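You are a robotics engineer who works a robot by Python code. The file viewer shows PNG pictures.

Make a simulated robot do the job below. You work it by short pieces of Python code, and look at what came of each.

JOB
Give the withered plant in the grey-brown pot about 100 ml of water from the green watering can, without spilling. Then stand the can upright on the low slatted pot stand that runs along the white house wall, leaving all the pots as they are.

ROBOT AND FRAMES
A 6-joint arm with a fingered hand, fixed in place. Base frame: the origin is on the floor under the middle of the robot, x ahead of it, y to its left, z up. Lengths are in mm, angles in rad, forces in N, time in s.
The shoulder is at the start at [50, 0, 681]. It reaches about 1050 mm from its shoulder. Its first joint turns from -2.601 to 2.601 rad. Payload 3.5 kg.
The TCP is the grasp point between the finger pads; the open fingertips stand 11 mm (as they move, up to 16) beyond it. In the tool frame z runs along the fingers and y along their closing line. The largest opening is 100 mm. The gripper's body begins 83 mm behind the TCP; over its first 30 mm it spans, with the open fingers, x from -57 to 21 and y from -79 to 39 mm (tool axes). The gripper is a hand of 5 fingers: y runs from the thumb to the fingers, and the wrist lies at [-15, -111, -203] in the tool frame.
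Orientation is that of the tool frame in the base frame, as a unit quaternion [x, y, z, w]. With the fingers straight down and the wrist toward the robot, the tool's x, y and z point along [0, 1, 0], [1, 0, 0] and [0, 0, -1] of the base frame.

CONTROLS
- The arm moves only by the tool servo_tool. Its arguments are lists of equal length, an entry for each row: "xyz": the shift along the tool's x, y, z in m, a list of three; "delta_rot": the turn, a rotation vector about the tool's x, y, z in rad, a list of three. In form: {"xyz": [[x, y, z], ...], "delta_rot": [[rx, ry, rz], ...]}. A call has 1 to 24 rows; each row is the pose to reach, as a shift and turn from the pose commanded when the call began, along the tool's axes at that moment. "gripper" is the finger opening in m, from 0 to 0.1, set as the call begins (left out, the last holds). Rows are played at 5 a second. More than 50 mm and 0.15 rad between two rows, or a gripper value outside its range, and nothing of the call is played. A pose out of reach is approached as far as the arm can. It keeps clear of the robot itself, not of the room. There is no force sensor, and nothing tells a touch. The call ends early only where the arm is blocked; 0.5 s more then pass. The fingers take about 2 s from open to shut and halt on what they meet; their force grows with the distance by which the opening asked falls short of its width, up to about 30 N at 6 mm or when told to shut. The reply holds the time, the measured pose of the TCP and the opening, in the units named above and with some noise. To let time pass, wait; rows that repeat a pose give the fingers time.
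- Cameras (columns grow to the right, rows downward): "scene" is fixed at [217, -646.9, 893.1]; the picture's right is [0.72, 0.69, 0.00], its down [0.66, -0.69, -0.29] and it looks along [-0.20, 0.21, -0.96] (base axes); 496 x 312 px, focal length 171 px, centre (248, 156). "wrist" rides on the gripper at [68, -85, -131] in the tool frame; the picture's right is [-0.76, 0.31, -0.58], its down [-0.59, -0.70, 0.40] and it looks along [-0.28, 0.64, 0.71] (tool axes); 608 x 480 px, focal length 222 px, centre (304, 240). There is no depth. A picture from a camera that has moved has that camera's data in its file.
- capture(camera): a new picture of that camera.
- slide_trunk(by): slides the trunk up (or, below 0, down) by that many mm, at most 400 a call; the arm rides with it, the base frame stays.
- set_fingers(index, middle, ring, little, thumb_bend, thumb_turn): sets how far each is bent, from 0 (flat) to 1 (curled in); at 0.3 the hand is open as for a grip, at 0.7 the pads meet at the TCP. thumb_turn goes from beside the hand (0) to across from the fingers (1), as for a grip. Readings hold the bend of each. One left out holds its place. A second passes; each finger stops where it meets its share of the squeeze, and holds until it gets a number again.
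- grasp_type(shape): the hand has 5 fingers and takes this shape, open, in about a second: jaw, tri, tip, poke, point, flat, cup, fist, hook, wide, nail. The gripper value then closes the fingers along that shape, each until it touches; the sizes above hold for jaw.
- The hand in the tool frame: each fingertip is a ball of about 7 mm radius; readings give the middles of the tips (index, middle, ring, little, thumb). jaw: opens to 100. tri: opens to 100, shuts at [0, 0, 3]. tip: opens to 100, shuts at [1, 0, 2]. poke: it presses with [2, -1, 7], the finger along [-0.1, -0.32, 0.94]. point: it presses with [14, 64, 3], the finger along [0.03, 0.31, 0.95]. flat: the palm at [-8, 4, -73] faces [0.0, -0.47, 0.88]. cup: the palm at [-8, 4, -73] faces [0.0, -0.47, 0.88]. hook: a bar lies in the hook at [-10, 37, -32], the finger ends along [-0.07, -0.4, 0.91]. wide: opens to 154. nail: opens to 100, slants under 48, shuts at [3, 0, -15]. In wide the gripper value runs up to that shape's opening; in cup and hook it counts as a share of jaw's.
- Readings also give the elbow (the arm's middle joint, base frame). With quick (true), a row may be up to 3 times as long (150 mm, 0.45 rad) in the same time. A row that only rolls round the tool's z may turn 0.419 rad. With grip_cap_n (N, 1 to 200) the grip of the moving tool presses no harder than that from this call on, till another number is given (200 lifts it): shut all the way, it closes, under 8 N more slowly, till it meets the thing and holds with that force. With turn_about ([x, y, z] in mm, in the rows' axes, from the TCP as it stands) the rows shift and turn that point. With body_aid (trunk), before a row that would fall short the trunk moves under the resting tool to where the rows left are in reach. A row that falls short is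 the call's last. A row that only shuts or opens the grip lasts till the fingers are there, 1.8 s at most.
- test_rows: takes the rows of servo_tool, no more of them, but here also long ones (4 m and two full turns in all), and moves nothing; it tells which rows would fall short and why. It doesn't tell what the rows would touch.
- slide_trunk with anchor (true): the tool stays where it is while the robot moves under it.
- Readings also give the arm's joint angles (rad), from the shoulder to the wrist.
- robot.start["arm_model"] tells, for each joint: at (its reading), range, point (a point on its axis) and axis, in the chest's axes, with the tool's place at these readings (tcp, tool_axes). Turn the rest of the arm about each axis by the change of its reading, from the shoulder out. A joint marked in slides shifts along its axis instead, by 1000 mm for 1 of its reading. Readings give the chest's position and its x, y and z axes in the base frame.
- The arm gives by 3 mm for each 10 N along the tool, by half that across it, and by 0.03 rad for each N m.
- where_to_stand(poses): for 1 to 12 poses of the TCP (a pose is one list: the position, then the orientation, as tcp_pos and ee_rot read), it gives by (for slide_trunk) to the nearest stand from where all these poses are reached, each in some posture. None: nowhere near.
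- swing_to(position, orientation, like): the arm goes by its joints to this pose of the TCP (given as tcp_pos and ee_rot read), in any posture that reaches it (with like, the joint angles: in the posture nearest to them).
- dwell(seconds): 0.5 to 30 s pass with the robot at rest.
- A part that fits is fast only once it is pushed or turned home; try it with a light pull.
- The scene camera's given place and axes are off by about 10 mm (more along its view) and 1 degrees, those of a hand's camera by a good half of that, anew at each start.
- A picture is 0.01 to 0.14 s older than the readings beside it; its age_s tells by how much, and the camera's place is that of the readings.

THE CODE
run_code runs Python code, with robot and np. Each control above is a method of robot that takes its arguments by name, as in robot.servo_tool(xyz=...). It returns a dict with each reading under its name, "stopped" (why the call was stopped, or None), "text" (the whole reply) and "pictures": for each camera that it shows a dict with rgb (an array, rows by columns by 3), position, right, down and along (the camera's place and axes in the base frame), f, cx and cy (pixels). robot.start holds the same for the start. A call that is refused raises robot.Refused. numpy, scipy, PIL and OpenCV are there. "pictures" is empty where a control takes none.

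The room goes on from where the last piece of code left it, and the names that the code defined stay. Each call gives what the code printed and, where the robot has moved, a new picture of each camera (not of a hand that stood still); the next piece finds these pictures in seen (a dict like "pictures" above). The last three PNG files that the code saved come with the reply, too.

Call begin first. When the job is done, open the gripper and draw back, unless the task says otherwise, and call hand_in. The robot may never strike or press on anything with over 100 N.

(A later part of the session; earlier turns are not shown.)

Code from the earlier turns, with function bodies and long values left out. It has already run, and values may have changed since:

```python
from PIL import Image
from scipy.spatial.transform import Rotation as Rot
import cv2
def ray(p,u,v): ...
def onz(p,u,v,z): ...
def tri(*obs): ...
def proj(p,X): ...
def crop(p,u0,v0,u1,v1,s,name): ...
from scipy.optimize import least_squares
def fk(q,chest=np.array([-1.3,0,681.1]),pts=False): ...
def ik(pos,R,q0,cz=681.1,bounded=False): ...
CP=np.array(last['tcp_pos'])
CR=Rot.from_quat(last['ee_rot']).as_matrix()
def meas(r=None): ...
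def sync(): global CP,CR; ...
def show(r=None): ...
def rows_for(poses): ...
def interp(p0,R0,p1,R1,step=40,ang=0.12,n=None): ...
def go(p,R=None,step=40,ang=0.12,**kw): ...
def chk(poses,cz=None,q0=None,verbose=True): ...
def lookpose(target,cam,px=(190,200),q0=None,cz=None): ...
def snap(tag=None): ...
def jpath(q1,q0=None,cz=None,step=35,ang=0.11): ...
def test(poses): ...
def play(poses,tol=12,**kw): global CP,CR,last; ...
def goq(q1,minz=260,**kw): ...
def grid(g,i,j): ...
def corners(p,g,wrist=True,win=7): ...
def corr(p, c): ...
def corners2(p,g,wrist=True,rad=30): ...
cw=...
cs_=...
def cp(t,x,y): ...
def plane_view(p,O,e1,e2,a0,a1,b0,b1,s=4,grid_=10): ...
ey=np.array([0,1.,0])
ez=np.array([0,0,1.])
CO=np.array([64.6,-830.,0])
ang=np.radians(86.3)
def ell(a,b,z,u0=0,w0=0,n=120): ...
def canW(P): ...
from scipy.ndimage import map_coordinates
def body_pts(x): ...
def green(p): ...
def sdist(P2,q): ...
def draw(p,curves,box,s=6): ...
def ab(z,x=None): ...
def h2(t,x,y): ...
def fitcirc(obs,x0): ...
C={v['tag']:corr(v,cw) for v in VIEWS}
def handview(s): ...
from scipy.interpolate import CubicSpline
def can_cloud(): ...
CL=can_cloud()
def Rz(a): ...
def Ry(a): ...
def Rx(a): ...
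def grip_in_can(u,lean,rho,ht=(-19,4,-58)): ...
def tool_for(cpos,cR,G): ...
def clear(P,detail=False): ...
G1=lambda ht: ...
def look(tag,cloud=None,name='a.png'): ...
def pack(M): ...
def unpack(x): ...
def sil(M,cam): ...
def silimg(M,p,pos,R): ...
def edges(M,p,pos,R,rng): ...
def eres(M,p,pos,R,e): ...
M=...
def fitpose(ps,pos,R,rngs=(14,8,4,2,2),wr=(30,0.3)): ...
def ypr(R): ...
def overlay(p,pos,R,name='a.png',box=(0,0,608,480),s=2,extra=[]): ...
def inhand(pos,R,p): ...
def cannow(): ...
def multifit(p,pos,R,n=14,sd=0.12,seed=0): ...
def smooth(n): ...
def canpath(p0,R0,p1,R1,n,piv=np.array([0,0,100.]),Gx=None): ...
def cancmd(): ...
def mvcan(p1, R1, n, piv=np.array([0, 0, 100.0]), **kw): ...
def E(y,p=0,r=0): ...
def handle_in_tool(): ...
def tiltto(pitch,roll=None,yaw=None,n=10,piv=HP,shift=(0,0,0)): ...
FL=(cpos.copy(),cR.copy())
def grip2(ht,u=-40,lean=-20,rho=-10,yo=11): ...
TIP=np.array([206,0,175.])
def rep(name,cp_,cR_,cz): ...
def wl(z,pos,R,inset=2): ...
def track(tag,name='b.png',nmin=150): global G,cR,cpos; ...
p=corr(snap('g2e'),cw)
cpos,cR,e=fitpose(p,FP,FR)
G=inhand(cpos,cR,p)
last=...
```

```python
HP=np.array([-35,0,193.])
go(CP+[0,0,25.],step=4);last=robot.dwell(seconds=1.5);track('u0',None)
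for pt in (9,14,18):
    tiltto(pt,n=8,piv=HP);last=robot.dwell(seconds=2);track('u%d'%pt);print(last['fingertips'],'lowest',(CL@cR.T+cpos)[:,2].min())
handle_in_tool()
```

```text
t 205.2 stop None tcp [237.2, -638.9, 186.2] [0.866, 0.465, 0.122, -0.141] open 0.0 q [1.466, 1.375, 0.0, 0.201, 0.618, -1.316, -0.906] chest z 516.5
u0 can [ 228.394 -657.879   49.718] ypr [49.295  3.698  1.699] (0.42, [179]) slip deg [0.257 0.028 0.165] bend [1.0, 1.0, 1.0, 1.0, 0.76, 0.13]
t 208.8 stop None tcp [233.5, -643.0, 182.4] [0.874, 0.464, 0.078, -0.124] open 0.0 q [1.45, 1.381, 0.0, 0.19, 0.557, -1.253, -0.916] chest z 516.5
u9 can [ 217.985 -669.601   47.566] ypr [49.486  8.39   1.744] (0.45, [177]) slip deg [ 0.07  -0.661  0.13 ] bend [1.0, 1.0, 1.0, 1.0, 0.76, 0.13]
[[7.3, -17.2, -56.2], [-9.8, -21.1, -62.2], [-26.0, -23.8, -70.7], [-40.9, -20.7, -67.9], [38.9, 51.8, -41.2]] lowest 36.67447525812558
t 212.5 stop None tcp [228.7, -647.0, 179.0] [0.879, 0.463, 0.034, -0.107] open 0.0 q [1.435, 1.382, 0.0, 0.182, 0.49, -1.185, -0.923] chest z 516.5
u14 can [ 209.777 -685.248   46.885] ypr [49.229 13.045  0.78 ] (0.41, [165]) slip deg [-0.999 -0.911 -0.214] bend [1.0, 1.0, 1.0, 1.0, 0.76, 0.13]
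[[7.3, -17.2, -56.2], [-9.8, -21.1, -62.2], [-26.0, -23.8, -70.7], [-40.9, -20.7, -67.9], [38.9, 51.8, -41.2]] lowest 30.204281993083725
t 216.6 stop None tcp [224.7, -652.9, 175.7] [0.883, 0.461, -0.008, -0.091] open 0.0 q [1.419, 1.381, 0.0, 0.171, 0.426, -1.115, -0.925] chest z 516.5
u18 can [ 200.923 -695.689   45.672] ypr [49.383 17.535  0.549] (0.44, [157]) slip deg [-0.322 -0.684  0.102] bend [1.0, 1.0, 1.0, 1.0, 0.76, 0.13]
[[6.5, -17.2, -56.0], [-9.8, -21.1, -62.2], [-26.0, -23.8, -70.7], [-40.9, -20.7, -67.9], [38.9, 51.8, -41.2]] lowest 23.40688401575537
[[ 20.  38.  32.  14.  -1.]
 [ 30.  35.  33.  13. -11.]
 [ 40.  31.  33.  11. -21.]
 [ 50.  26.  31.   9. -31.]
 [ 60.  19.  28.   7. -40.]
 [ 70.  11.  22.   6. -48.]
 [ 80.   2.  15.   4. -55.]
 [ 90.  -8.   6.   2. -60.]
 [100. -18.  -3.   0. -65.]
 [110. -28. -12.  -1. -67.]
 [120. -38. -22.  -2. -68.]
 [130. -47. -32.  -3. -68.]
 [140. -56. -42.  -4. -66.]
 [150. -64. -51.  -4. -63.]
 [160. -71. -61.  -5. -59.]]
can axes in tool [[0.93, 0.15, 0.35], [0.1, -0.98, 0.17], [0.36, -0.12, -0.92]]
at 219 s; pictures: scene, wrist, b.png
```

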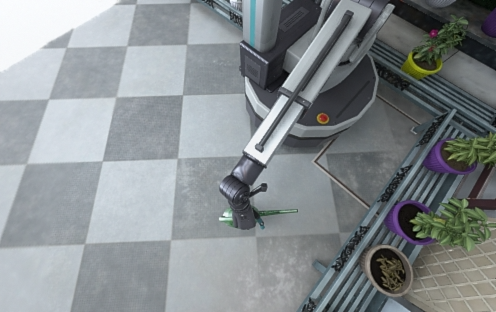

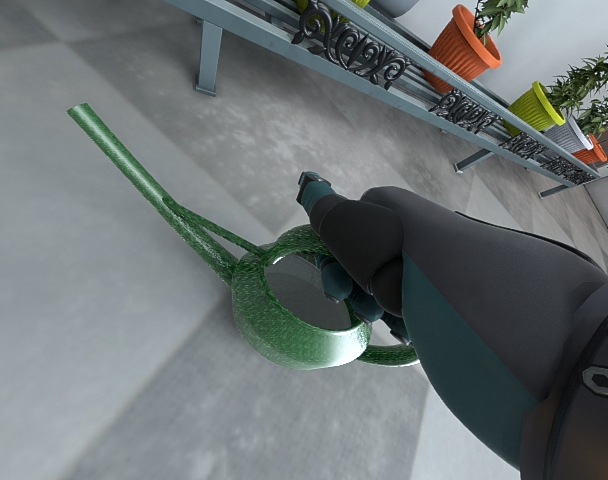

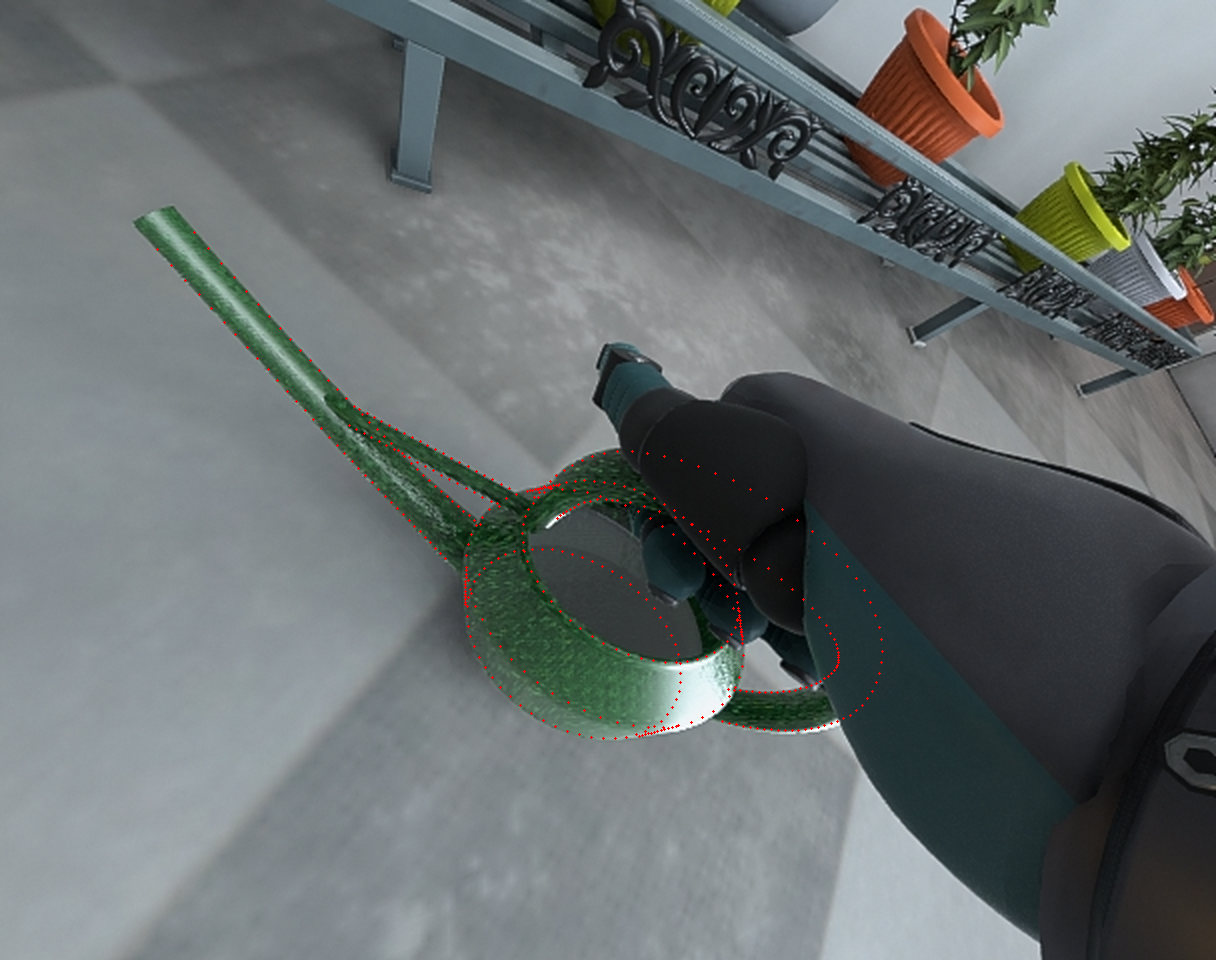

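```python
tiltto(2,n=14,piv=HP);last=robot.dwell(seconds=6);p=track('ref0',None)
def inner(z,ins=2.0):
    a0,b0,a1,b1,h1,a2,b2,h2=M['b'];return np.interp(z,[4,h1,h2],[a0,a1,a2])-ins,np.interp(z,[4,h1,h2],[b0,b1,b2])-ins
def wallpts(t,h,R):
    n=R.T@ez;z=h+0*t
    for _ in range(8):
        a,b=inner(z);u=a*np.cos(t);w=b*np.sin(t);z=h-(n[0]*u+n[1]*w)/n[2]
    return np.stack([u,w,z],-1)
def unwrap(p,pos,R,hs=np.arange(95,35,-0.25),ts=np.radians(np.arange(0,-180,-0.5))):
    P=wallpts(ts[None,:]+0*hs[:,None],hs[:,None],R)@R.T+pos;u=proj(p,P).astype(np.float32)-0.5
    return cv2.remap(p['rgb'],u[...,0],u[...,1],cv2.INTER_CUBIC)
def showun(items,name='a.png'):
    ims=[]
    for p,pos,R in items:
        im=np.clip(unwrap(p,pos,R).astype(float)*1.8,0,255).astype(np.uint8);im=cv2.resize(im,None,fx=2,fy=2)
        for h in range(40,95,10):
            y=int((95-h)*8);cv2.line(im,(0,y),(25,y),(255,0,0),1);cv2.putText(im,str(h),(27,y+4),0,0.45,(255,0,0),1)
        for d in range(20,180,20): cv2.putText(im,str(d),(d*4,12),0,0.45,(255,255,0),1)
        ims.append(im)
    if len(ims)%2: ims.append(ims[0]*0)
    Image.fromarray(np.vstack([np.hstack(ims[k:k+2]) for k in range(0,len(ims),2)])).save(name)
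it=[(p,cpos,cR)]
for t,ps_ in(('u18',None),('g2a',None),('rel1',None)):
    if t=='u18': tp,tR=C[t]['tool'];R_=tR@G[1].T;a=fitpose(C[t],tp-R_@G[0],R_)
    else: a=fitpose(C[t],*FL)
    it.append((C[t],a[0],a[1]))
showun(it)
```

```text
t 221.6 stop None tcp [235.4, -639.7, 186.0] [0.867, 0.464, 0.117, -0.141] open 0.0 q [1.466, 1.375, 0.0, 0.199, 0.609, -1.312, -0.909] chest z 516.5
ref0 can [ 227.627 -661.735   48.373] ypr [48.645  4.591  1.194] (0.47, [185]) slip deg [ 0.556  2.593 -0.598] bend [1.0, 1.0, 1.0, 1.0, 0.76, 0.13]
at 228 s; pictures: scene, wrist, a.png
```

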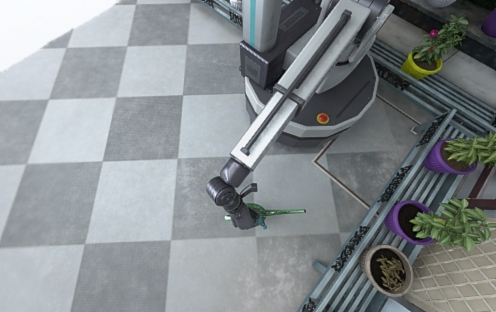

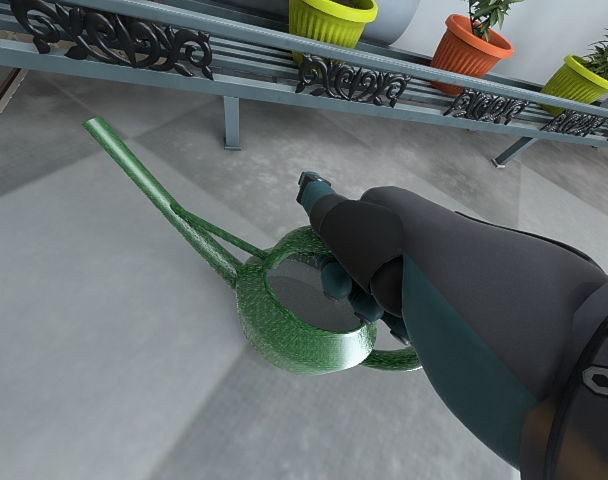

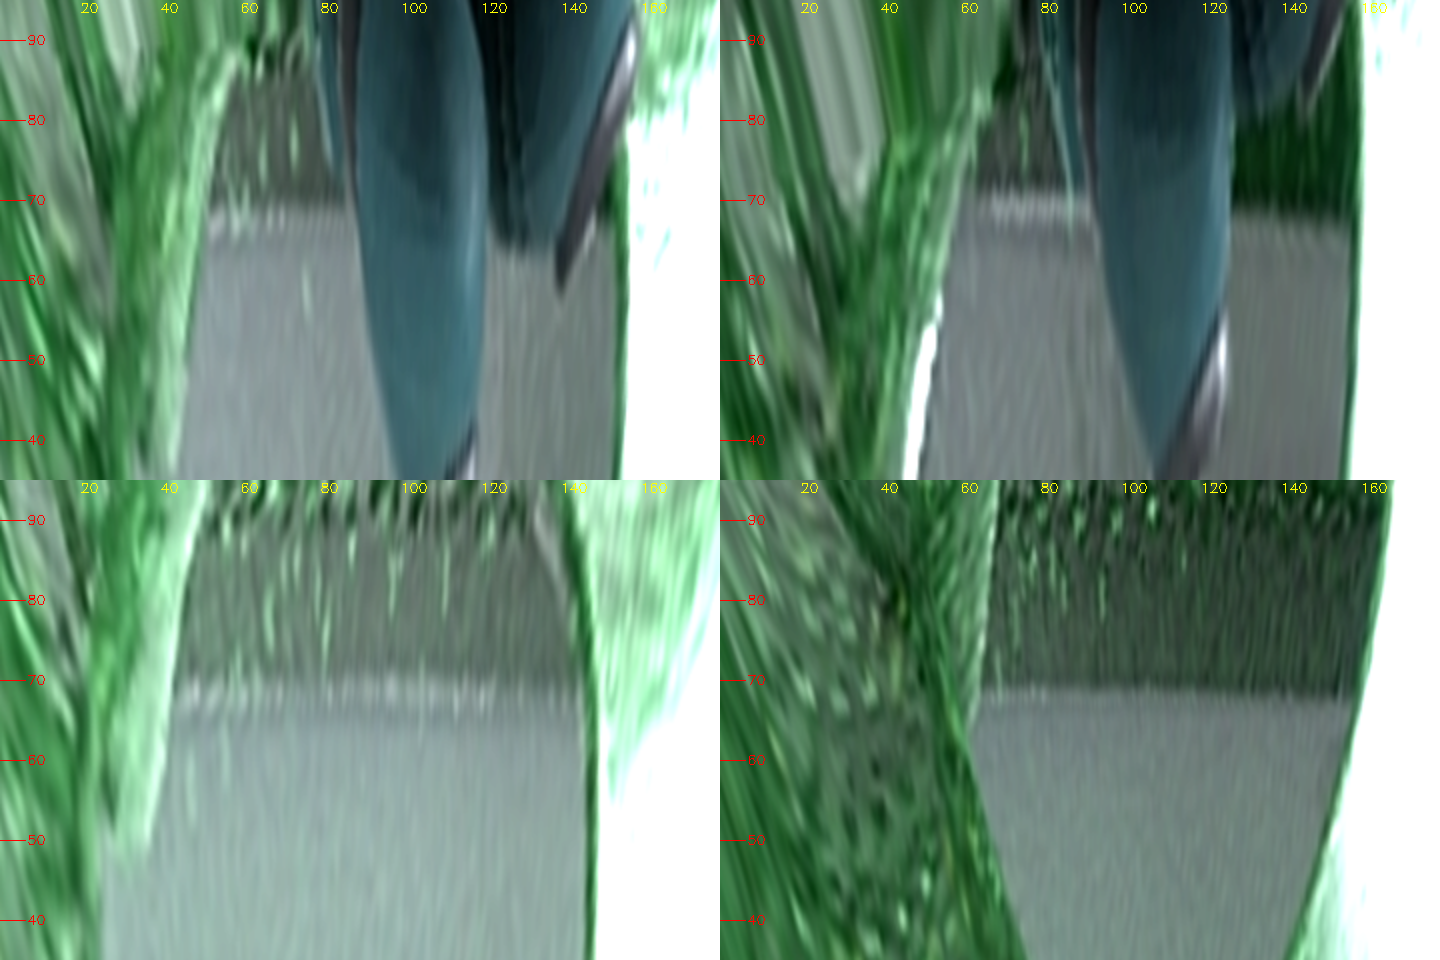

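```python
def level(p,pos,R,segs=((64,78),(128,146)),lo=45,hi=78):
    hs=np.arange(hi,lo,-0.1);out=[]
    for a,b in segs:
        im=unwrap(p,pos,R,hs,np.radians(-np.arange(a,b,0.5))).astype(float)
        pr=np.median(im[...,2]+im[...,0],axis=1);from scipy.ndimage import gaussian_filter1d as gf
        d=gf(pr,8,order=1);k=d.argmax();w=np.maximum(d-0.6*d[k],0)*(abs(np.arange(len(d))-k)<25);out.append((round(float(hs@w/w.sum()),2),round(float(d[k]),1)))
    return out
for a in it: print(level(*a))
for k in range(3):
    last=robot.dwell(seconds=0.7);p=track('ref%d'%(k+1),None);print(level(p,cpos,cR))
PC=np.array([678,-465.]);YAW=32;fd=np.array([np.cos(np.radians(YAW)),np.sin(np.radians(YAW))])
def pourpose(pitch,z,back=14,roll=0.5):
    R=E(YAW,pitch,roll);return np.r_[PC-back*fd,z]-R@TIP,R
for pt,z in((4,375),(12,350),(20,330),(25,318),(30,314)):
    c_,R_=pourpose(pt,z);print(pt,c_,clear(CL@R_.T+c_,True))
```

```text
[(69.31, 1.8), (63.55, 1.8)]
[(70.93, 3.0), (68.55, 2.5)]
[(70.02, 1.2), (69.19, 1.1)]
[(69.2, 2.2), (68.06, 2.1)]
ref1 can [ 227.82  -661.835   48.381] ypr [48.621  4.589  1.106] (0.44, [177]) slip deg [-0.086 -0.002 -0.024] bend [1.0, 1.0, 1.0, 1.0, 0.76, 0.13]
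[(69.13, 1.7), (63.48, 1.7)]
ref2 can [ 227.777 -662.152   48.304] ypr [48.614  4.722  1.1  ] (0.48, [181]) slip deg [-0.005  0.132 -0.01 ] bend [1.0, 1.0, 1.0, 1.0, 0.76, 0.13]
[(69.14, 1.8), (63.1, 1.8)]
ref3 can [ 227.8   -662.12    48.413] ypr [48.596  4.71   1.076] (0.48, [180]) slip deg [-0.023 -0.012 -0.018] bend [1.0, 1.0, 1.0, 1.0, 0.76, 0.13]
[(69.05, 1.7), (63.17, 1.8)]
4 [ 480.694 -586.49   214.803] {'front': 46, 'back': 198, 'pot0': 163, 'pot1': 475, 'pot2': 30, 'pot3': 132, 'plant0': 128, 'plant1': 458, 'plant2': 129, 'ladder': 456, 'trellis': 197}
12 [ 463.583 -597.182  221.66 ] {'front': 46, 'back': 194, 'pot0': 155, 'pot1': 469, 'pot2': 29, 'pot3': 136, 'plant0': 128, 'plant1': 458, 'plant2': 131, 'ladder': 456, 'trellis': 194}
20 [ 450.399 -605.42   236.016] {'front': 49, 'back': 186, 'pot0': 145, 'pot1': 466, 'pot2': 28, 'pot3': 140, 'plant0': 129, 'plant1': 459, 'plant2': 132, 'ladder': 456, 'trellis': 191}
25 [ 444.27  -609.25   246.462] {'front': 50, 'back': 177, 'pot0': 139, 'pot1': 464, 'pot2': 25, 'pot3': 142, 'plant0': 129, 'plant1': 459, 'plant2': 133, 'ladder': 456, 'trellis': 190}
30 [ 439.824 -612.028  265.451] {'front': 58, 'back': 174, 'pot0': 137, 'pot1': 464, 'pot2': 29, 'pot3': 145, 'plant0': 129, 'plant1': 459, 'plant2': 132, 'ladder': 456, 'trellis': 189}
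at 230 s; pictures: scene, wrist
```

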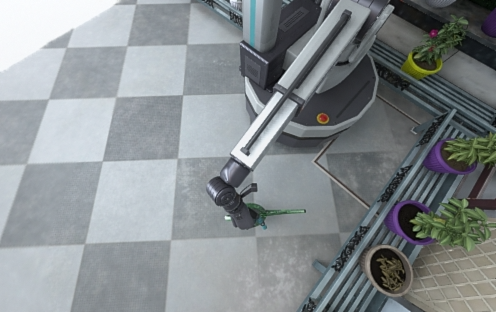

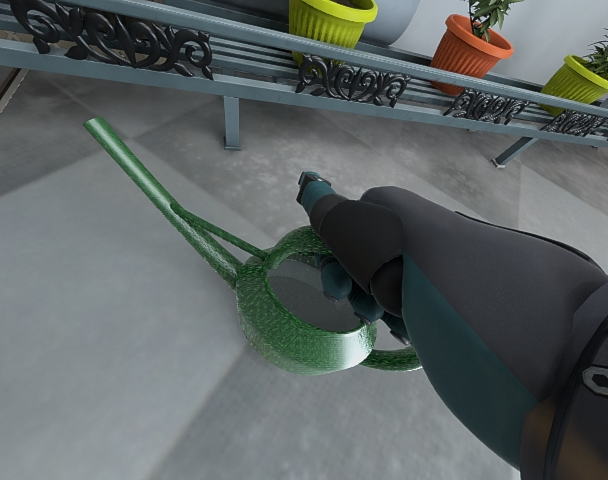

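```python
p0,R0=cannow();y,p_,r=ypr(R0)
ok=mvcan([290,-650,225],E(40,p_,r),22)
c_,R_=pourpose(p_,382,roll=r)
ok=ok and mvcan(c_,R_,22)
last=robot.dwell(seconds=2);p=track('pp0',None);print(level(p,cpos,cR),'tip',cpos+cR@TIP)
def potring(r=73,z=248): return ell(r,r,z,*PC,n=90)
def drop(): 
    t=cpos+cR@TIP;return np.array([[t[0],t[1],z] for z in np.arange(228,t[2],4)])
overlay(p,cpos,cR,extra=[(potring(),(0,255,0)),(drop(),(0,0,255))])
```

```text
t 234.3 stop None tcp [300.7, -628.7, 361.7] [0.897, 0.401, 0.129, -0.131] open 0.0 q [1.365, 1.639, 0.0, 0.171, 0.553, -1.398, -0.552] chest z 516.5
t 239.0 stop None tcp [490.8, -566.1, 361.6] [0.927, 0.329, 0.135, -0.12] open 0.0 q [1.04, 1.641, 0.0, 0.164, 0.386, -1.178, -0.108] chest z 516.5
pp0 can [ 477.107 -588.353  226.042] ypr [30.67   5.444  0.617] (0.59, [150]) slip deg [-0.168  0.502 -0.928] bend [1.0, 1.0, 1.0, 1.0, 0.76, 0.13]
[(68.14, 3.0), (61.43, 1.6)] tip [ 668.734 -476.902  380.7  ]
at 241 s; pictures: scene, wrist, a.png
```

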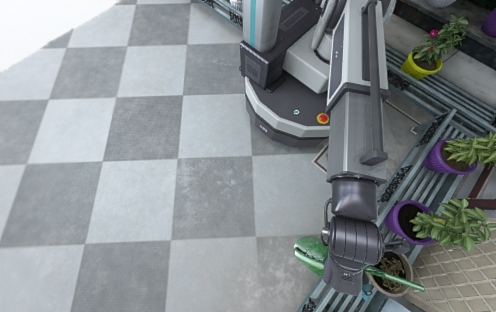

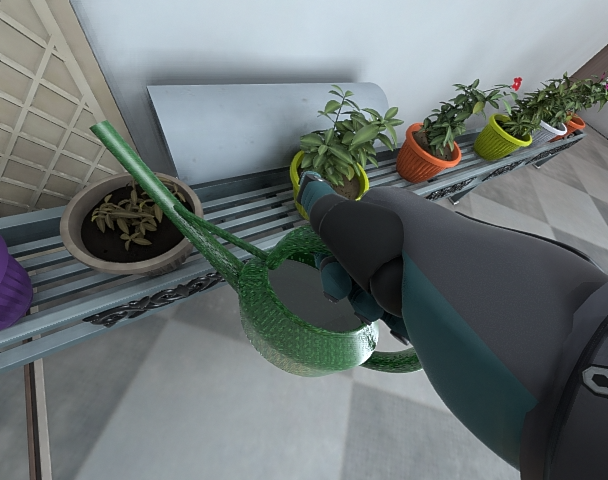

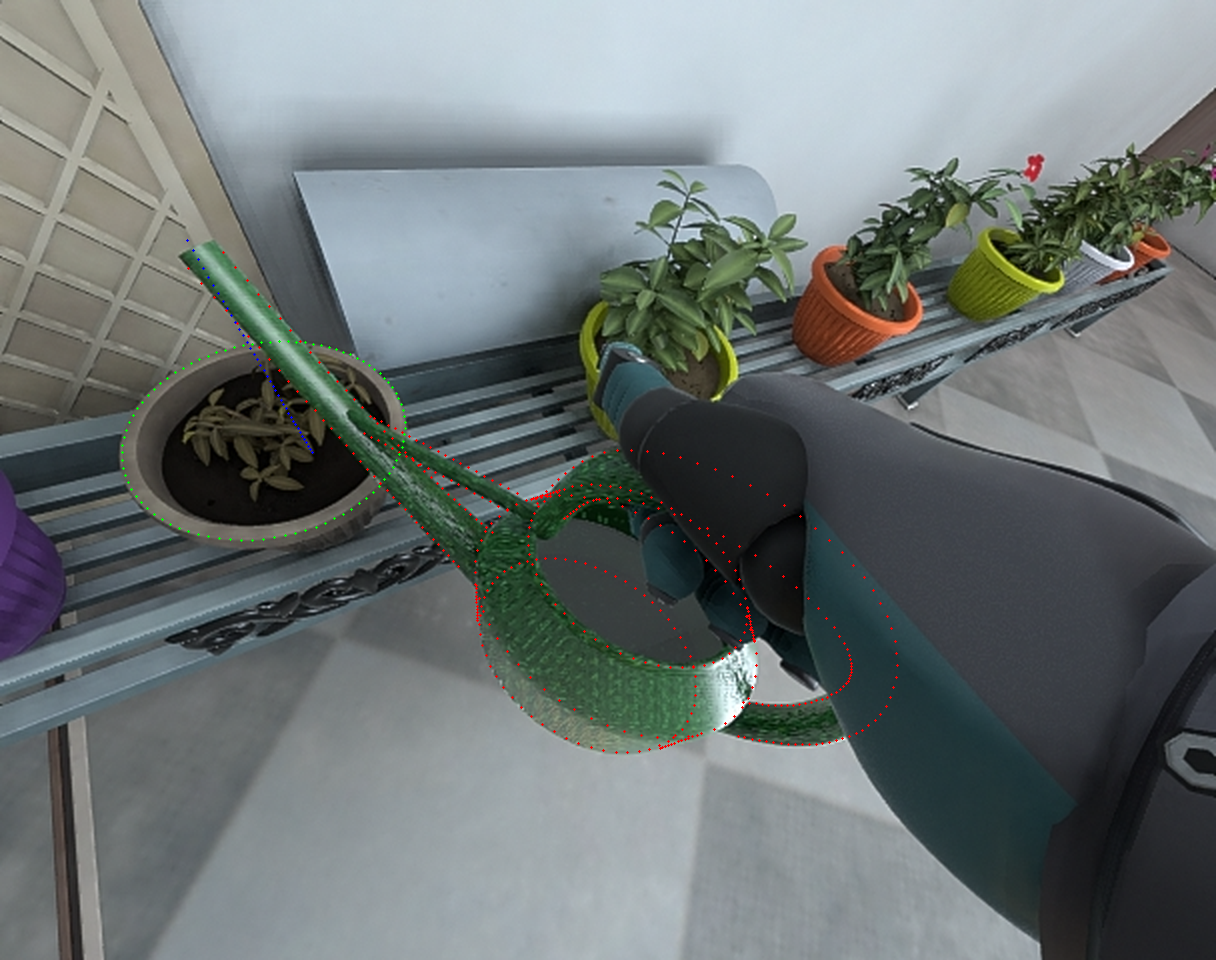

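```python
sil0=sil;RIM=np.array([1.5,0.]);TIPU=np.array([204.5])
def sil(M,cam):
    P,N=sil0(M,cam);a2,b2,h2=M['b'][5:];t=np.linspace(0,2*np.pi,70,endpoint=False);A=a2-RIM[0];B=b2-RIM[0]
    c=np.c_[A*np.cos(t),B*np.sin(t),h2+RIM[1]+0*t];tt=np.c_[-A*np.sin(t),B*np.cos(t),0*t];m=np.cross(tt,c-cam);m/=np.linalg.norm(m,axis=1)[:,None]
    m*=-np.sign(((c-[0,0,h2])*m).sum(1))[:,None]
    cs=CubicSpline(M['sp'][:,0],M['sp'][:,1:]);z,r=cs(TIPU[0]);ax=np.array([1,0,cs(TIPU[0],1)[0]]);ax/=np.linalg.norm(ax);n=np.cross(ax,ey);t=np.linspace(0,2*np.pi,24,endpoint=False)
    c0=np.array([TIPU[0],0,z]);c2=c0+r*(np.cos(t)[:,None]*n+np.sin(t)[:,None]*ey);tt=-np.sin(t)[:,None]*n+np.cos(t)[:,None]*ey;m2=np.cross(tt,c2-cam);m2/=np.linalg.norm(m2,axis=1)[:,None];m2*=np.sign(((c2-c0)*m2).sum(1))[:,None]
    return np.vstack([P,c,c2]),np.vstack([N,m,m2])
def edges(M,p,pos,R,rng):
    u,n,dep=silimg(M,p,pos,R);r=p['rgb'].astype(float);G_=r[...,1]-0.5*(r[...,0]+r[...,2]);Gn=G_/(r.mean(2)+12);L=r.mean(2);H,W=G_.shape
    k=np.arange(-rng-2,rng+2.01,0.25);idx=[];pts=[];N0=len(u)-94
    Q=u[:,None,:]+k[None,:,None]*n[:,None,:]-0.5
    g_=map_coordinates(Gn,[Q[...,1],Q[...,0]],order=1);l_=map_coordinates(L,[Q[...,1],Q[...,0]],order=1);c_=map_coordinates(G_,[Q[...,1],Q[...,0]],order=1)
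    for i in range(len(u)):
        q=Q[i]
        if dep[i]<20 or q.min()<0 or q[:,0].max()>W-1 or q[:,1].max()>H-1: continue
        if W>600 and HM2[int(u[i,1]),int(u[i,0])]: continue
        g=g_[i];l=l_[i];th=0.15 if N0<=i<N0+70 else 0.10
        js=[j for j in np.nonzero((g[:-1]>=th)&(g[1:]<th))[0] if 8<=j<len(k)-9 and g[j-8:j-3].mean()>th+0.06 and g[j+6:j+9].mean()<th-0.03 and l[j+6:j+9].mean()>45]
        if not js: continue
        j=min(js,key=lambda j:abs(k[j]))
        dl=np.gradient(l)[j-6:j+7] if not N0<=i<N0+70 else -np.gradient(c_[i])[j-6:j+7]*2
        if dl.max()<=3: continue
        m=dl.argmax();w=np.maximum(dl-0.5*dl.max(),0)*(abs(np.arange(13)-m)<4);idx.append(i);pts.append(u[i]+(k[j-6:j+7]@w/w.sum())*n[i])
    return np.array(idx,int),np.array(pts).reshape(-1,2)
HM2=np.zeros((480,608),np.uint8);cv2.fillPoly(HM2,[np.array([(283,165),(325,165),(360,180),(420,180),(608,250),(608,480),(500,480),(430,380),(400,350),(350,328),(320,300),(310,262),(303,225),(283,195)])],1)
# refit the model over floor views (pose free for each view, upright for those on the floor)
vw=[(t,CO+[0,1.5,0],Rz(ang)) for t in ('can1','top','left','right2','profile','pre1','g1a')]+[(t,*FL) for t in('floor2','floor3','g2a')]
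poses=[]
for t,a,b in vw:
    a,b,e=fitpose(C[t],a,b);poses.append((a,b))
x0=np.r_[pack(M),RIM,TIPU]
grp=[0]*7+[1]*3;xg=np.r_[CO[:2]+[0,1.5],ang*200,FL[0][:2],np.radians(58.3)*200];xx=np.r_[x0,xg,np.zeros(6*len(vw))]
def vpose(x,k):
    g_=x[38+3*grp[k]:41+3*grp[k]];d=x[44+6*k:50+6*k];p=C[vw[k][0]];Rr=Rot.from_rotvec(d[3:]/300).as_matrix()
    return dict(p,position=p['position']+d[:3],right=Rr@p['right'],down=Rr@p['down'],along=Rr@p['along']),np.r_[g_[:2],0],Rz(g_[2]/200)
for it_ in range(3):
    ES=[edges(M,*vpose(xx,k),4 if it_==0 else 2) for k in range(len(vw))]
    def f(x):
        RIM[:]=x[35:37];TIPU[:]=x[37];M_=unpack(x)
        return np.concatenate([eres(M_,*vpose(x,k),ES[k]) for k in range(len(vw))]+[(x[:38]-x0)/4,x[44:]*0.8])
    s=least_squares(f,xx,loss='soft_l1',f_scale=0.4,max_nfev=10);xx=s.x;f(xx);M=unpack(xx);print(np.median(abs(s.fun)),[len(e[0]) for e in ES])
print(M,xx[35:44]);print(xx[44:].reshape(-1,6).round(1))
TIP=np.array([TIPU[0],0,CubicSpline(M['sp'][:,0],M['sp'][:,1])(TIPU[0])]);print(TIP)
```

```text
0.34070737557508207 [174, 198, 275, 283, 277, 180, 147, 268, 229, 188]
0.29736761618228963 [139, 171, 272, 269, 266, 160, 146, 245, 246, 189]
0.2959873721643633 [142, 171, 271, 269, 261, 156, 147, 242, 246, 191]
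{'sp': array([[ 72.   ,  37.135,  14.895],
       [100.   ,  58.015,  12.041],
       [125.   ,  79.295,  10.248],
       [150.   , 104.59 ,   8.83 ],
       [178.   , 137.964,   7.322],
       [206.   , 173.878,   6.934]]), 'st': array([128.482, 114.152,   3.956]), 'hn': array([-0.135, -0.298,  1.346,  1.039,  0.16 , -0.481, -0.358, -0.589, -4.302, -4.115]), 'hr': array([8.705, 5.784]), 'b': array([ 74.497,  51.845,  69.754,  48.31 ,  95.172,  44.957,  31.765, 137.461])} [   1.85    -0.465  205.684   64.594 -829.334  301.096  264.78  -630.392  203.733]
[[-0.8  0.1 -0.4  0.2 -0.7 -0.4]
 [-0.2  0.   2.  -0.1 -0.2  0.3]
 [ 0.   0.1  1.   0.1  0.1  0.6]
 [-0.2 -1.3 -0.2 -0.3  0.1 -0.3]
 [ 0.1  0.2  1.4 -1.5  0.2 -0.2]
 [ 0.3  0.8  0.2 -0.8 -0.3  0. ]
 [ 1.1 -0.6 -2.3 -0.5 -0.3  0.4]
 [-0.6  0.2 -0.8  1.8  0.3 -0.1]
 [ 0.6 -0.5 -2.5  0.9  0.  -0.3]
 [-0.   0.2 -1.8  2.2 -0.1  0.3]]
[205.684   0.    173.471]
at 241 s; pictures: none, as the robot has not moved
```

```python
for t in ('ref1','ref2','ref3'):
    tp,tR=C[t]['tool'];R_=tR@G[1].T;a=fitpose(C[t],tp-R_@G[0],R_);print(t,ypr(a[1]),a[2],level(C[t],a[0],a[1])[0])
for k in range(3):
    last=robot.dwell(seconds=0.8);p=track('pp%d'%(k+1),None);print(level(p,cpos,cR)[0],'tip',cpos+cR@TIP)
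overlay(p,cpos,cR,box=(40,90,440,400),s=3,extra=[(potring(),(0,255,0)),(drop(),(0,0,255))])
s=corr(robot.capture(camera='scene')['pictures']['scene'],cs_);overlay(s,cpos,cR,'b.png',(280,210,440,312),7,extra=[(potring(),(0,255,0)),(drop(),(0,0,255))])
```

```text
ref1 [48.583  4.331  1.022] (0.28, [197]) (68.53, 1.6)
ref2 [48.588  4.354  1.019] (0.31, [197]) (68.5, 1.8)
ref3 [48.579  4.377  1.019] (0.29, [197]) (68.55, 1.6)
pp1 can [ 476.969 -590.183  224.367] ypr [30.58   5.637  0.528] (0.35, [161]) slip deg [-0.081  0.193 -0.091] bend [1.0, 1.0, 1.0, 1.0, 0.76, 0.13]
(70.2, 3.1) tip [ 668.673 -478.756  376.787]
pp2 can [ 475.967 -588.637  224.477] ypr [30.651  5.682  1.03 ] (0.41, [166]) slip deg [0.495 0.045 0.071] bend [1.0, 1.0, 1.0, 1.0, 0.76, 0.13]
(68.57, 3.1) tip [ 668.406 -478.219  376.704]
pp3 can [ 476.487 -589.533  224.473] ypr [30.594  5.699  0.723] (0.39, [164]) slip deg [-0.301  0.017 -0.057] bend [1.0, 1.0, 1.0, 1.0, 0.76, 0.13]
(69.23, 3.2) tip [ 668.606 -478.485  376.646]
at 243 s; pictures: scene, wrist, a.png, b.png
```

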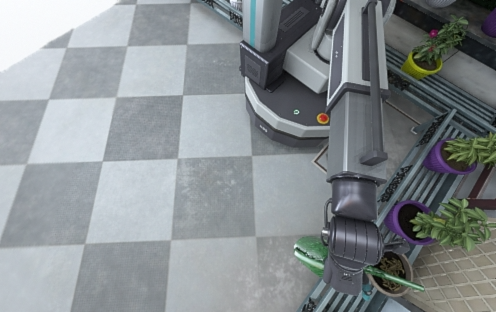

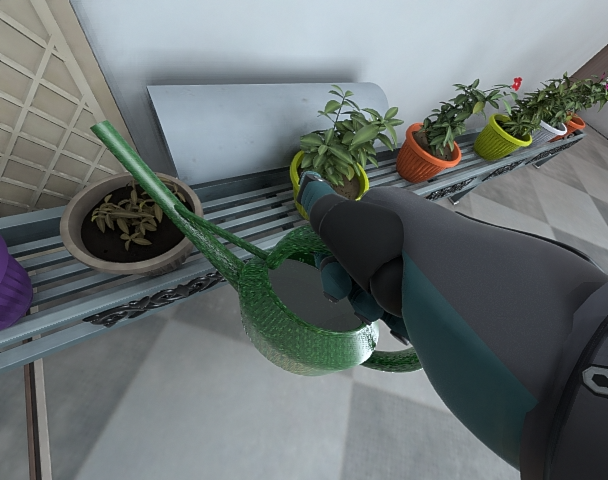

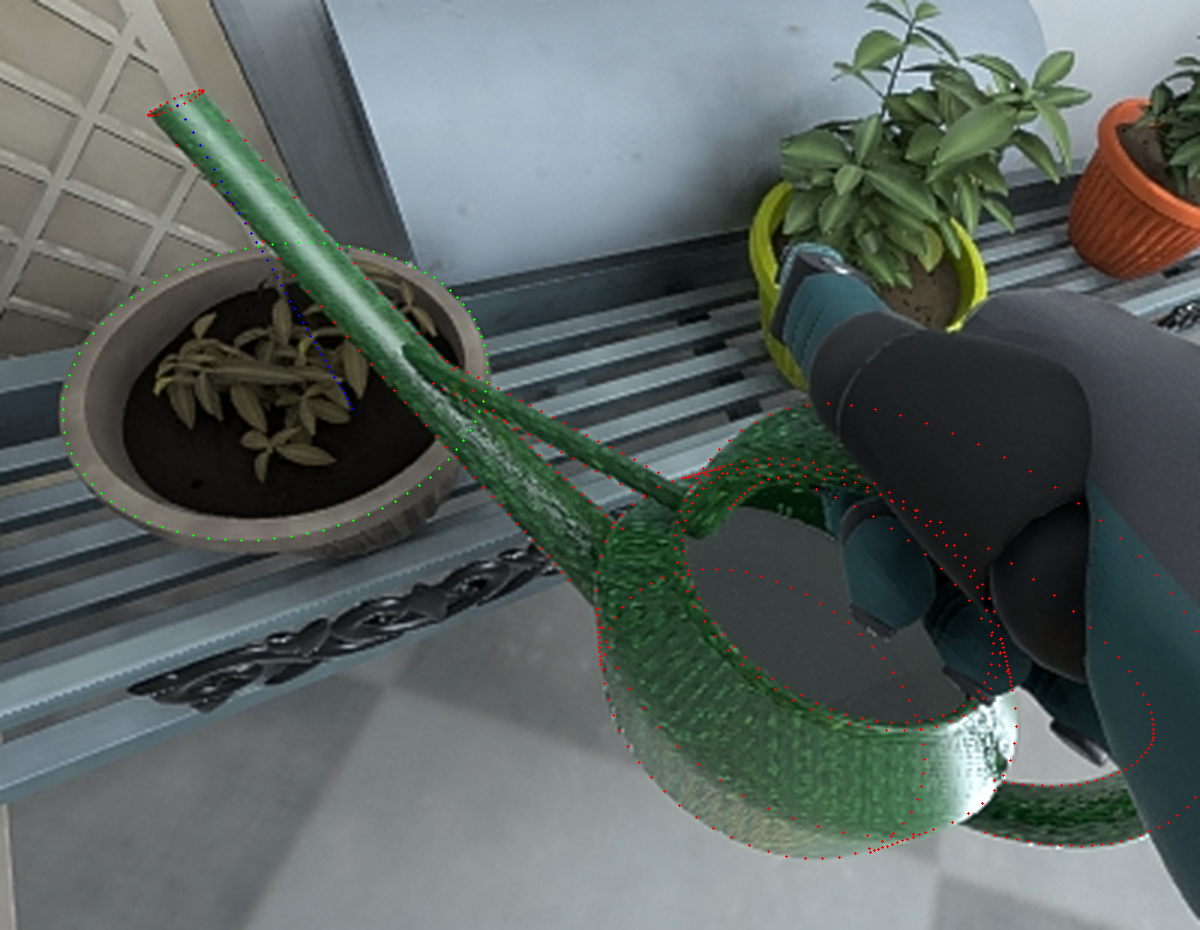

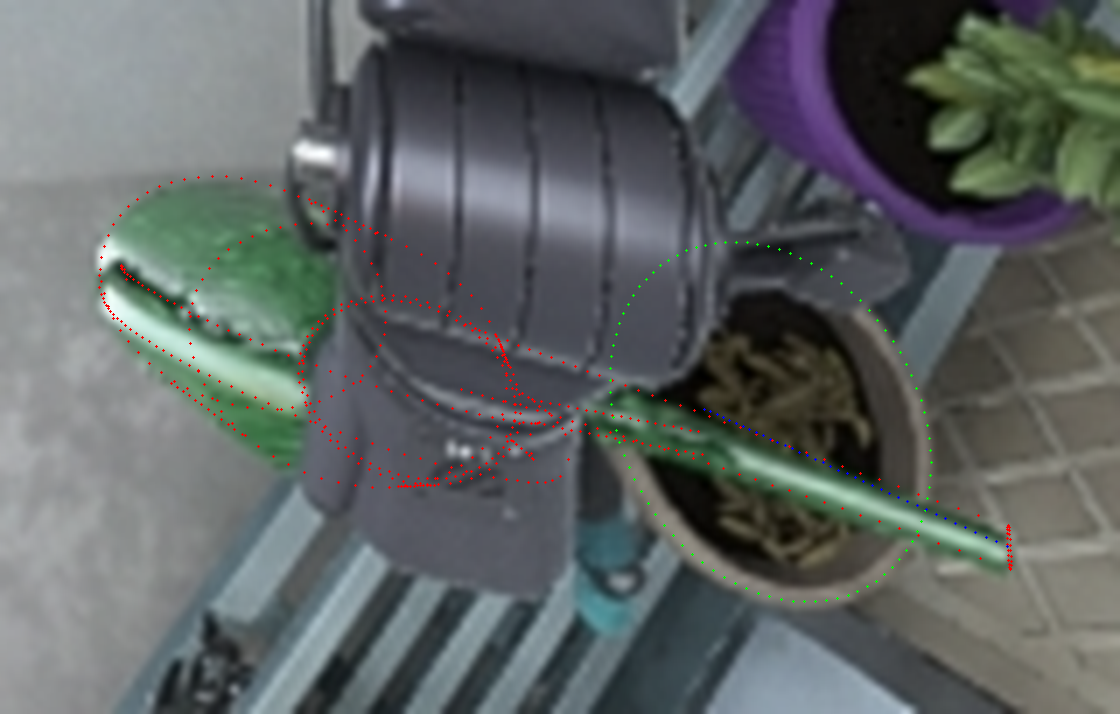

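```python
def pourto(pt,z,n,back=14,roll=None):
    p0,R0=cannow();y,p_,r=ypr(R0);R=E(y,pt,r if roll is None else roll);f_=R[:2,0]/np.linalg.norm(R[:2,0])
    return mvcan(np.r_[PC-back*f_,z]-R@TIP,R,n,piv=TIP)
for pt,z,n in((14,348,12),(20,330,10),(23,320,8)):
    if not pourto(pt,z,n): break
    last=robot.dwell(seconds=2);p=track('pt%d'%pt,None,nmin=130);print(level(p,cpos,cR),'tip',cpos+cR@TIP)
overlay(p,cpos,cR,box=(20,60,440,400),s=3,extra=[(potring(),(0,255,0)),(drop(),(0,0,255))]);showun([(p,cpos,cR)],'b.png')
```

```text
t 246.0 stop None tcp [490.7, -559.5, 362.3] [0.937, 0.326, 0.068, -0.108] open 0.0 q [0.993, 1.66, 0.0, 0.159, 0.227, -1.19, -0.063] chest z 516.5
pt14 can [ 460.469 -589.389  229.617] ypr [30.889 12.539  0.875] (0.34, [162]) slip deg [-0.107 -1.072  0.486] bend [1.0, 1.0, 1.0, 1.0, 0.76, 0.13]
[(68.37, 2.8), (66.46, 1.4)] tip [ 666.446 -469.257  354.275]
t 250.3 stop None tcp [492.3, -562.8, 362.6] [0.942, 0.321, 0.004, -0.093] open 0.0 q [0.948, 1.67, 0.0, 0.164, 0.077, -1.199, -0.023] chest z 516.5
pt20 can [ 453.596 -601.666  236.258] ypr [30.858 18.736 -0.387] (0.3, [160]) slip deg [-1.11  -1.378  0.067] bend [1.0, 1.0, 1.0, 1.0, 0.76, 0.13]
[(70.49, 2.8), (68.39, 2.1)] tip [ 668.037 -472.173  334.465]
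t 254.3 stop None tcp [491.9, -559.7, 364.0] [0.943, 0.318, -0.033, -0.086] open 0.0 q [0.922, 1.674, 0.0, 0.164, -0.007, -1.213, -0.002] chest z 516.5
pt23 can [ 447.947 -602.475  241.156] ypr [31.198 22.159 -0.288] (0.34, [166]) slip deg [-0.122 -0.909  0.242] bend [1.0, 1.0, 1.0, 1.0, 0.76, 0.13]
[(68.96, 2.8), (65.77, 2.2)] tip [ 666.406 -469.163  324.232]
at 256 s; pictures: scene, wrist, a.png, b.png
```

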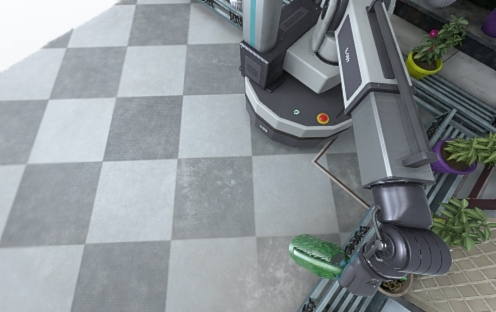

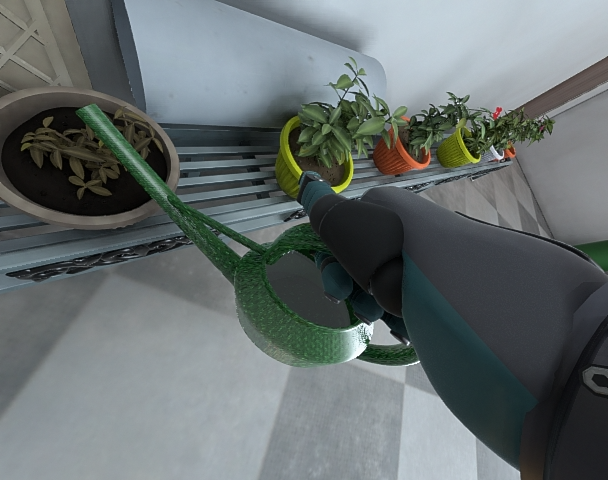

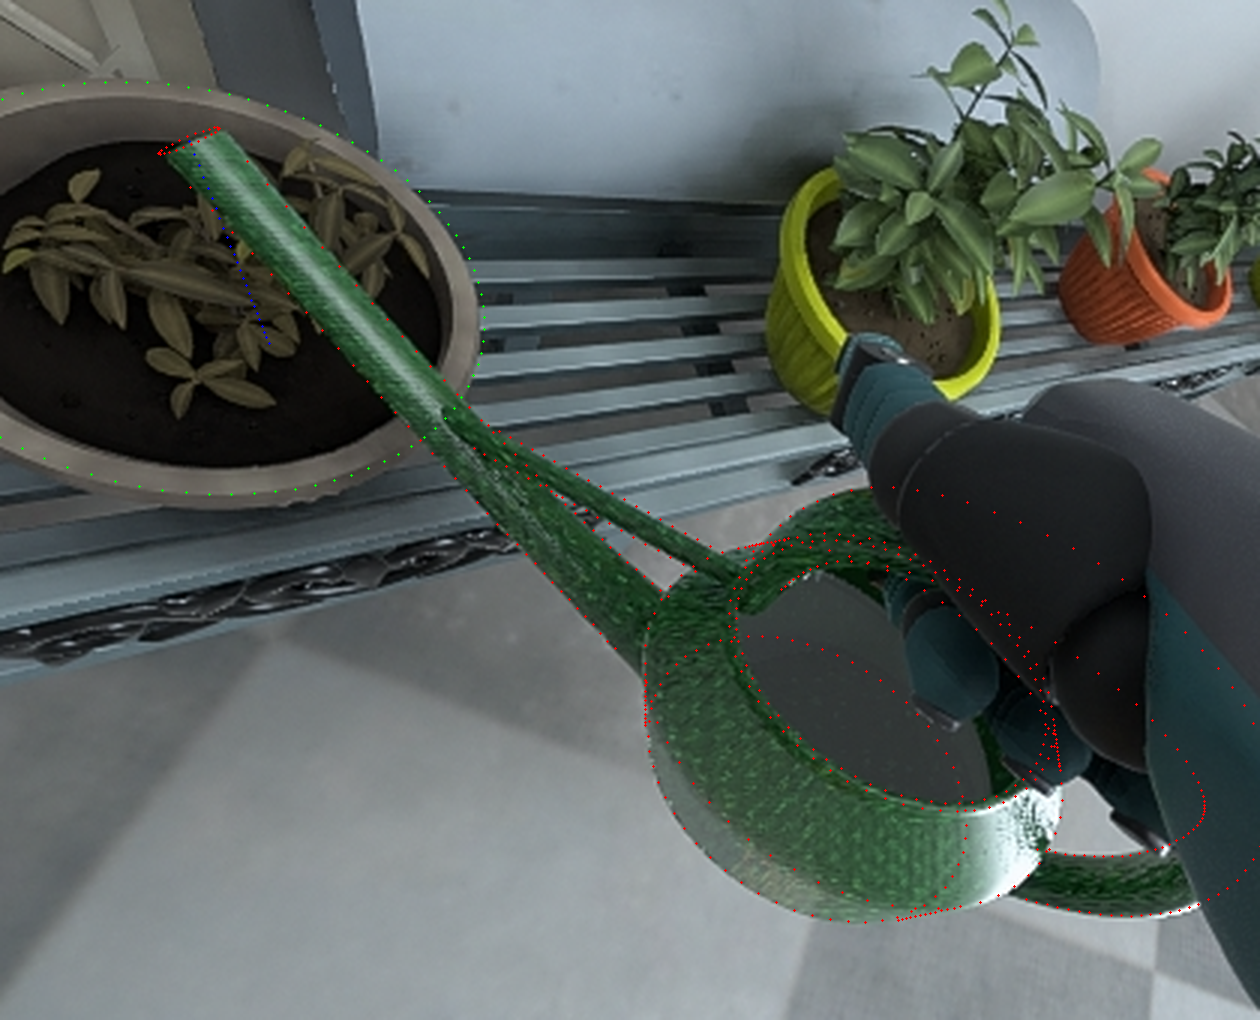

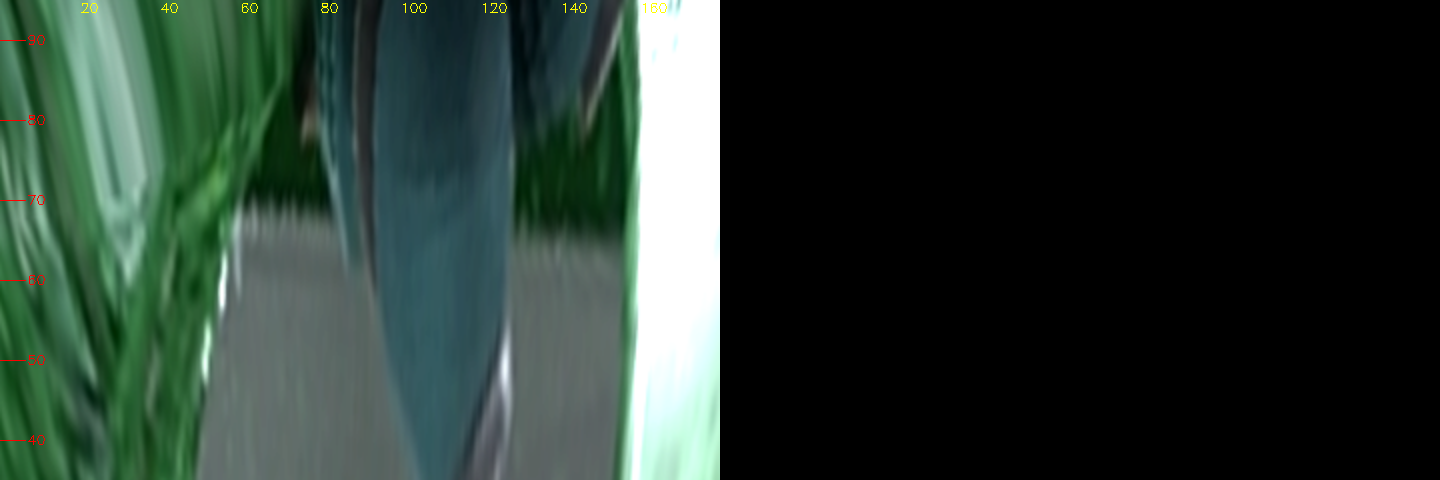

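```python
LOG=[]
def obs(tag):
    global G,cpos,cR
    p=corr(snap(tag),cw);C[tag]=p
    cpos,cR,e=fitpose(p,*cannow(),rngs=(6,3,2));G=inhand(cpos,cR,p);lv=level(p,cpos,cR)
    LOG.append((tag,last['time_s'],p,cpos,cR,lv));print(tag,last['time_s'],'ypr',ypr(cR).round(2),e,'lev',lv,'tip',(cpos+cR@TIP).round(0));return p
def montage(n,name='a.png'):
    ims=[]
    for tag,t,p,*_ in LOG[-n:]:
        im=draw(p,[],(0,50,200,250),3);cv2.putText(im,'%s %.1f'%(tag,t),(5,20),0,0.7,(255,0,0),2);ims.append(im)
    while len(ims)%3: ims.append(ims[0]*0)
    Image.fromarray(np.vstack([np.hstack(ims[k:k+3]) for k in range(0,len(ims),3)])).save(name)
def dtilt(d,n=4,shift=(0,0,0)):
    p0,R0=cannow();t=p0+R0@TIP;ax=np.cross(ez,R0[:,0]);ax/=np.linalg.norm(ax);ps=[]
    for s in smooth(n):
        Rr=Rot.from_rotvec(ax*np.radians(d)*s).as_matrix();ps.append((t+Rr@(CP-t)+np.array(shift)*s,Rr@CR))
    return play(ps)
last=robot.dwell(seconds=5)
for k in range(3): obs('r22_%d'%k);last=robot.dwell(seconds=0.6)
dtilt(1.6,6,(0,0,-5));last=robot.dwell(seconds=2);obs('s1')
dtilt(1.0,5,(0,0,-3));last=robot.dwell(seconds=2);obs('s2')
montage(3)
```

```text
r22_0 261.3 ypr [31.19 22.17 -0.24] (0.3, [164]) lev [(68.51, 3.3), (65.96, 2.3)] tip [ 666. -469.  324.]
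r22_1 261.9 ypr [31.19 22.18 -0.2 ] (0.31, [165]) lev [(68.56, 3.1), (65.92, 2.2)] tip [ 666. -469.  324.]
r22_2 262.5 ypr [31.22 22.14 -0.2 ] (0.31, [163]) lev [(68.54, 3.0), (65.79, 2.1)] tip [ 666. -469.  324.]
s1 266.5 ypr [31.5  23.39 -0.34] (0.29, [158]) lev [(68.84, 2.9), (65.82, 2.1)] tip [ 667. -468.  321.]
s2 269.8 ypr [31.71 23.84  0.38] (0.29, [159]) lev [(69.42, 3.2), (66.19, 2.2)] tip [ 667. -466.  320.]
at 270 s; pictures: scene, wrist, a.png
```

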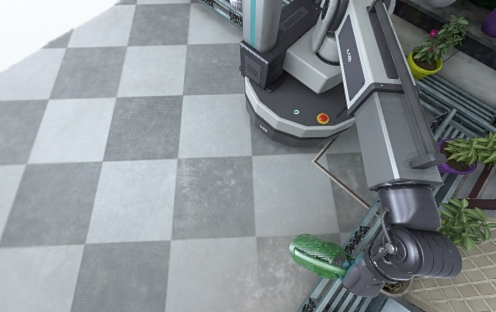

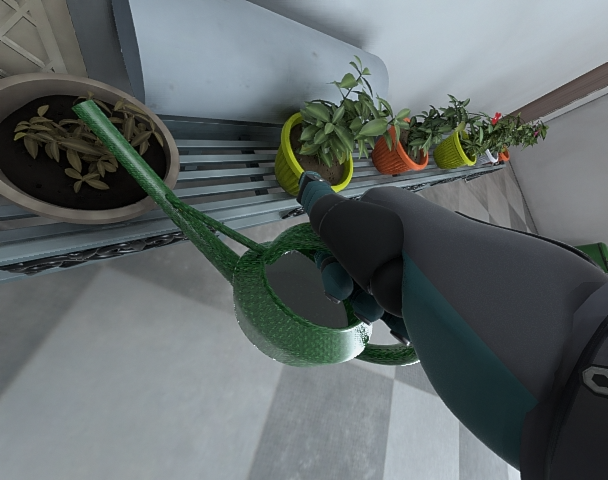

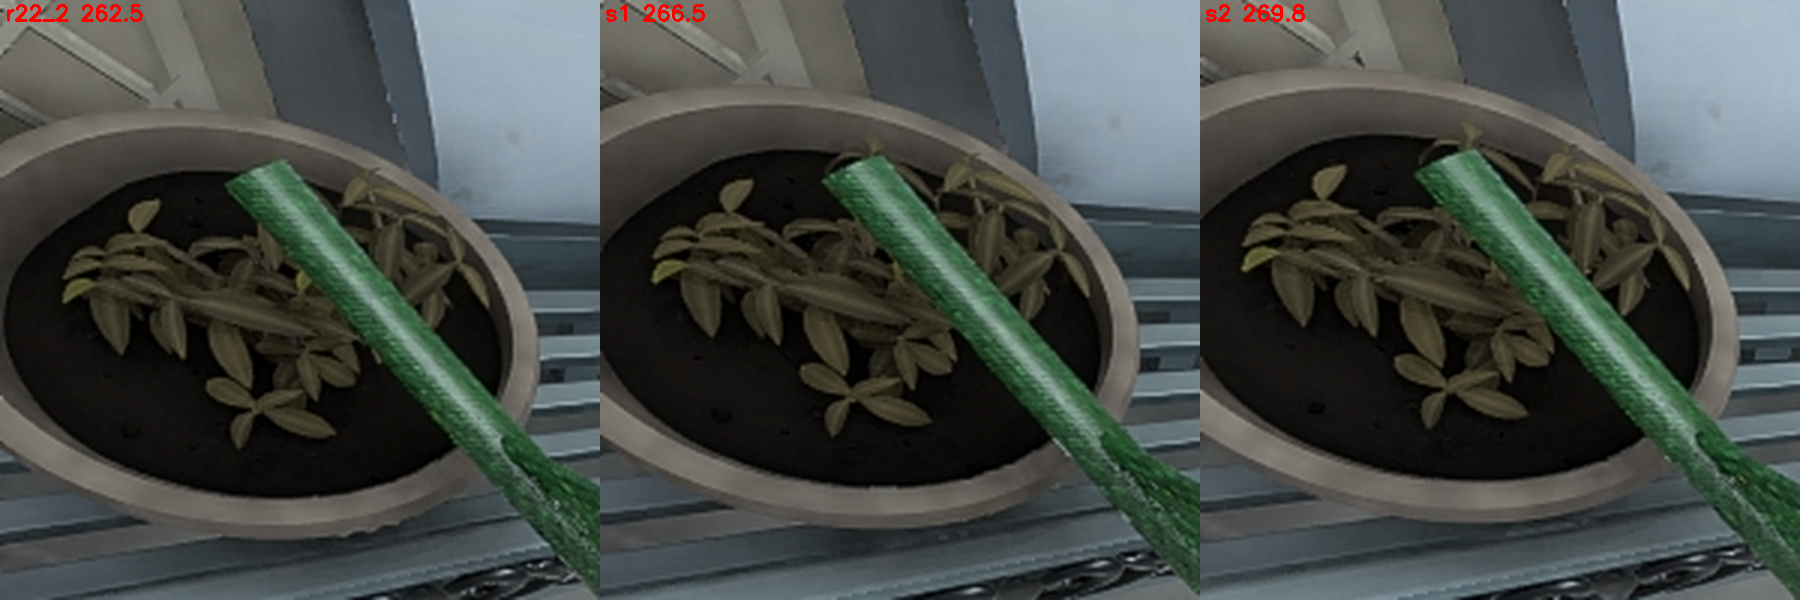

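```python
for k in range(3):
    dtilt(1.0,5,(0,0,-1.5));last=robot.dwell(seconds=1.5);obs('s%d'%(3+k))
    if LOG[-1][5][0][0]<67.3 or ypr(cR)[1]>26.2: break
montage(3)
```

```text
s3 272.4 ypr [31.64 24.32  0.05] (0.33, [163]) lev [(70.54, 4.6), (63.61, 2.2)] tip [ 667. -467.  318.]
s4 276.1 ypr [32.12 25.11 -0.1 ] (0.3, [163]) lev [(69.43, 4.1), (61.86, 2.2)] tip [ 668. -465.  320.]
s5 280.2 ypr [32.64 25.51  0.02] (0.31, [164]) lev [(65.97, 2.9), (65.22, 2.3)] tip [ 667. -463.  319.]
at 280 s; pictures: scene, wrist, a.png
```

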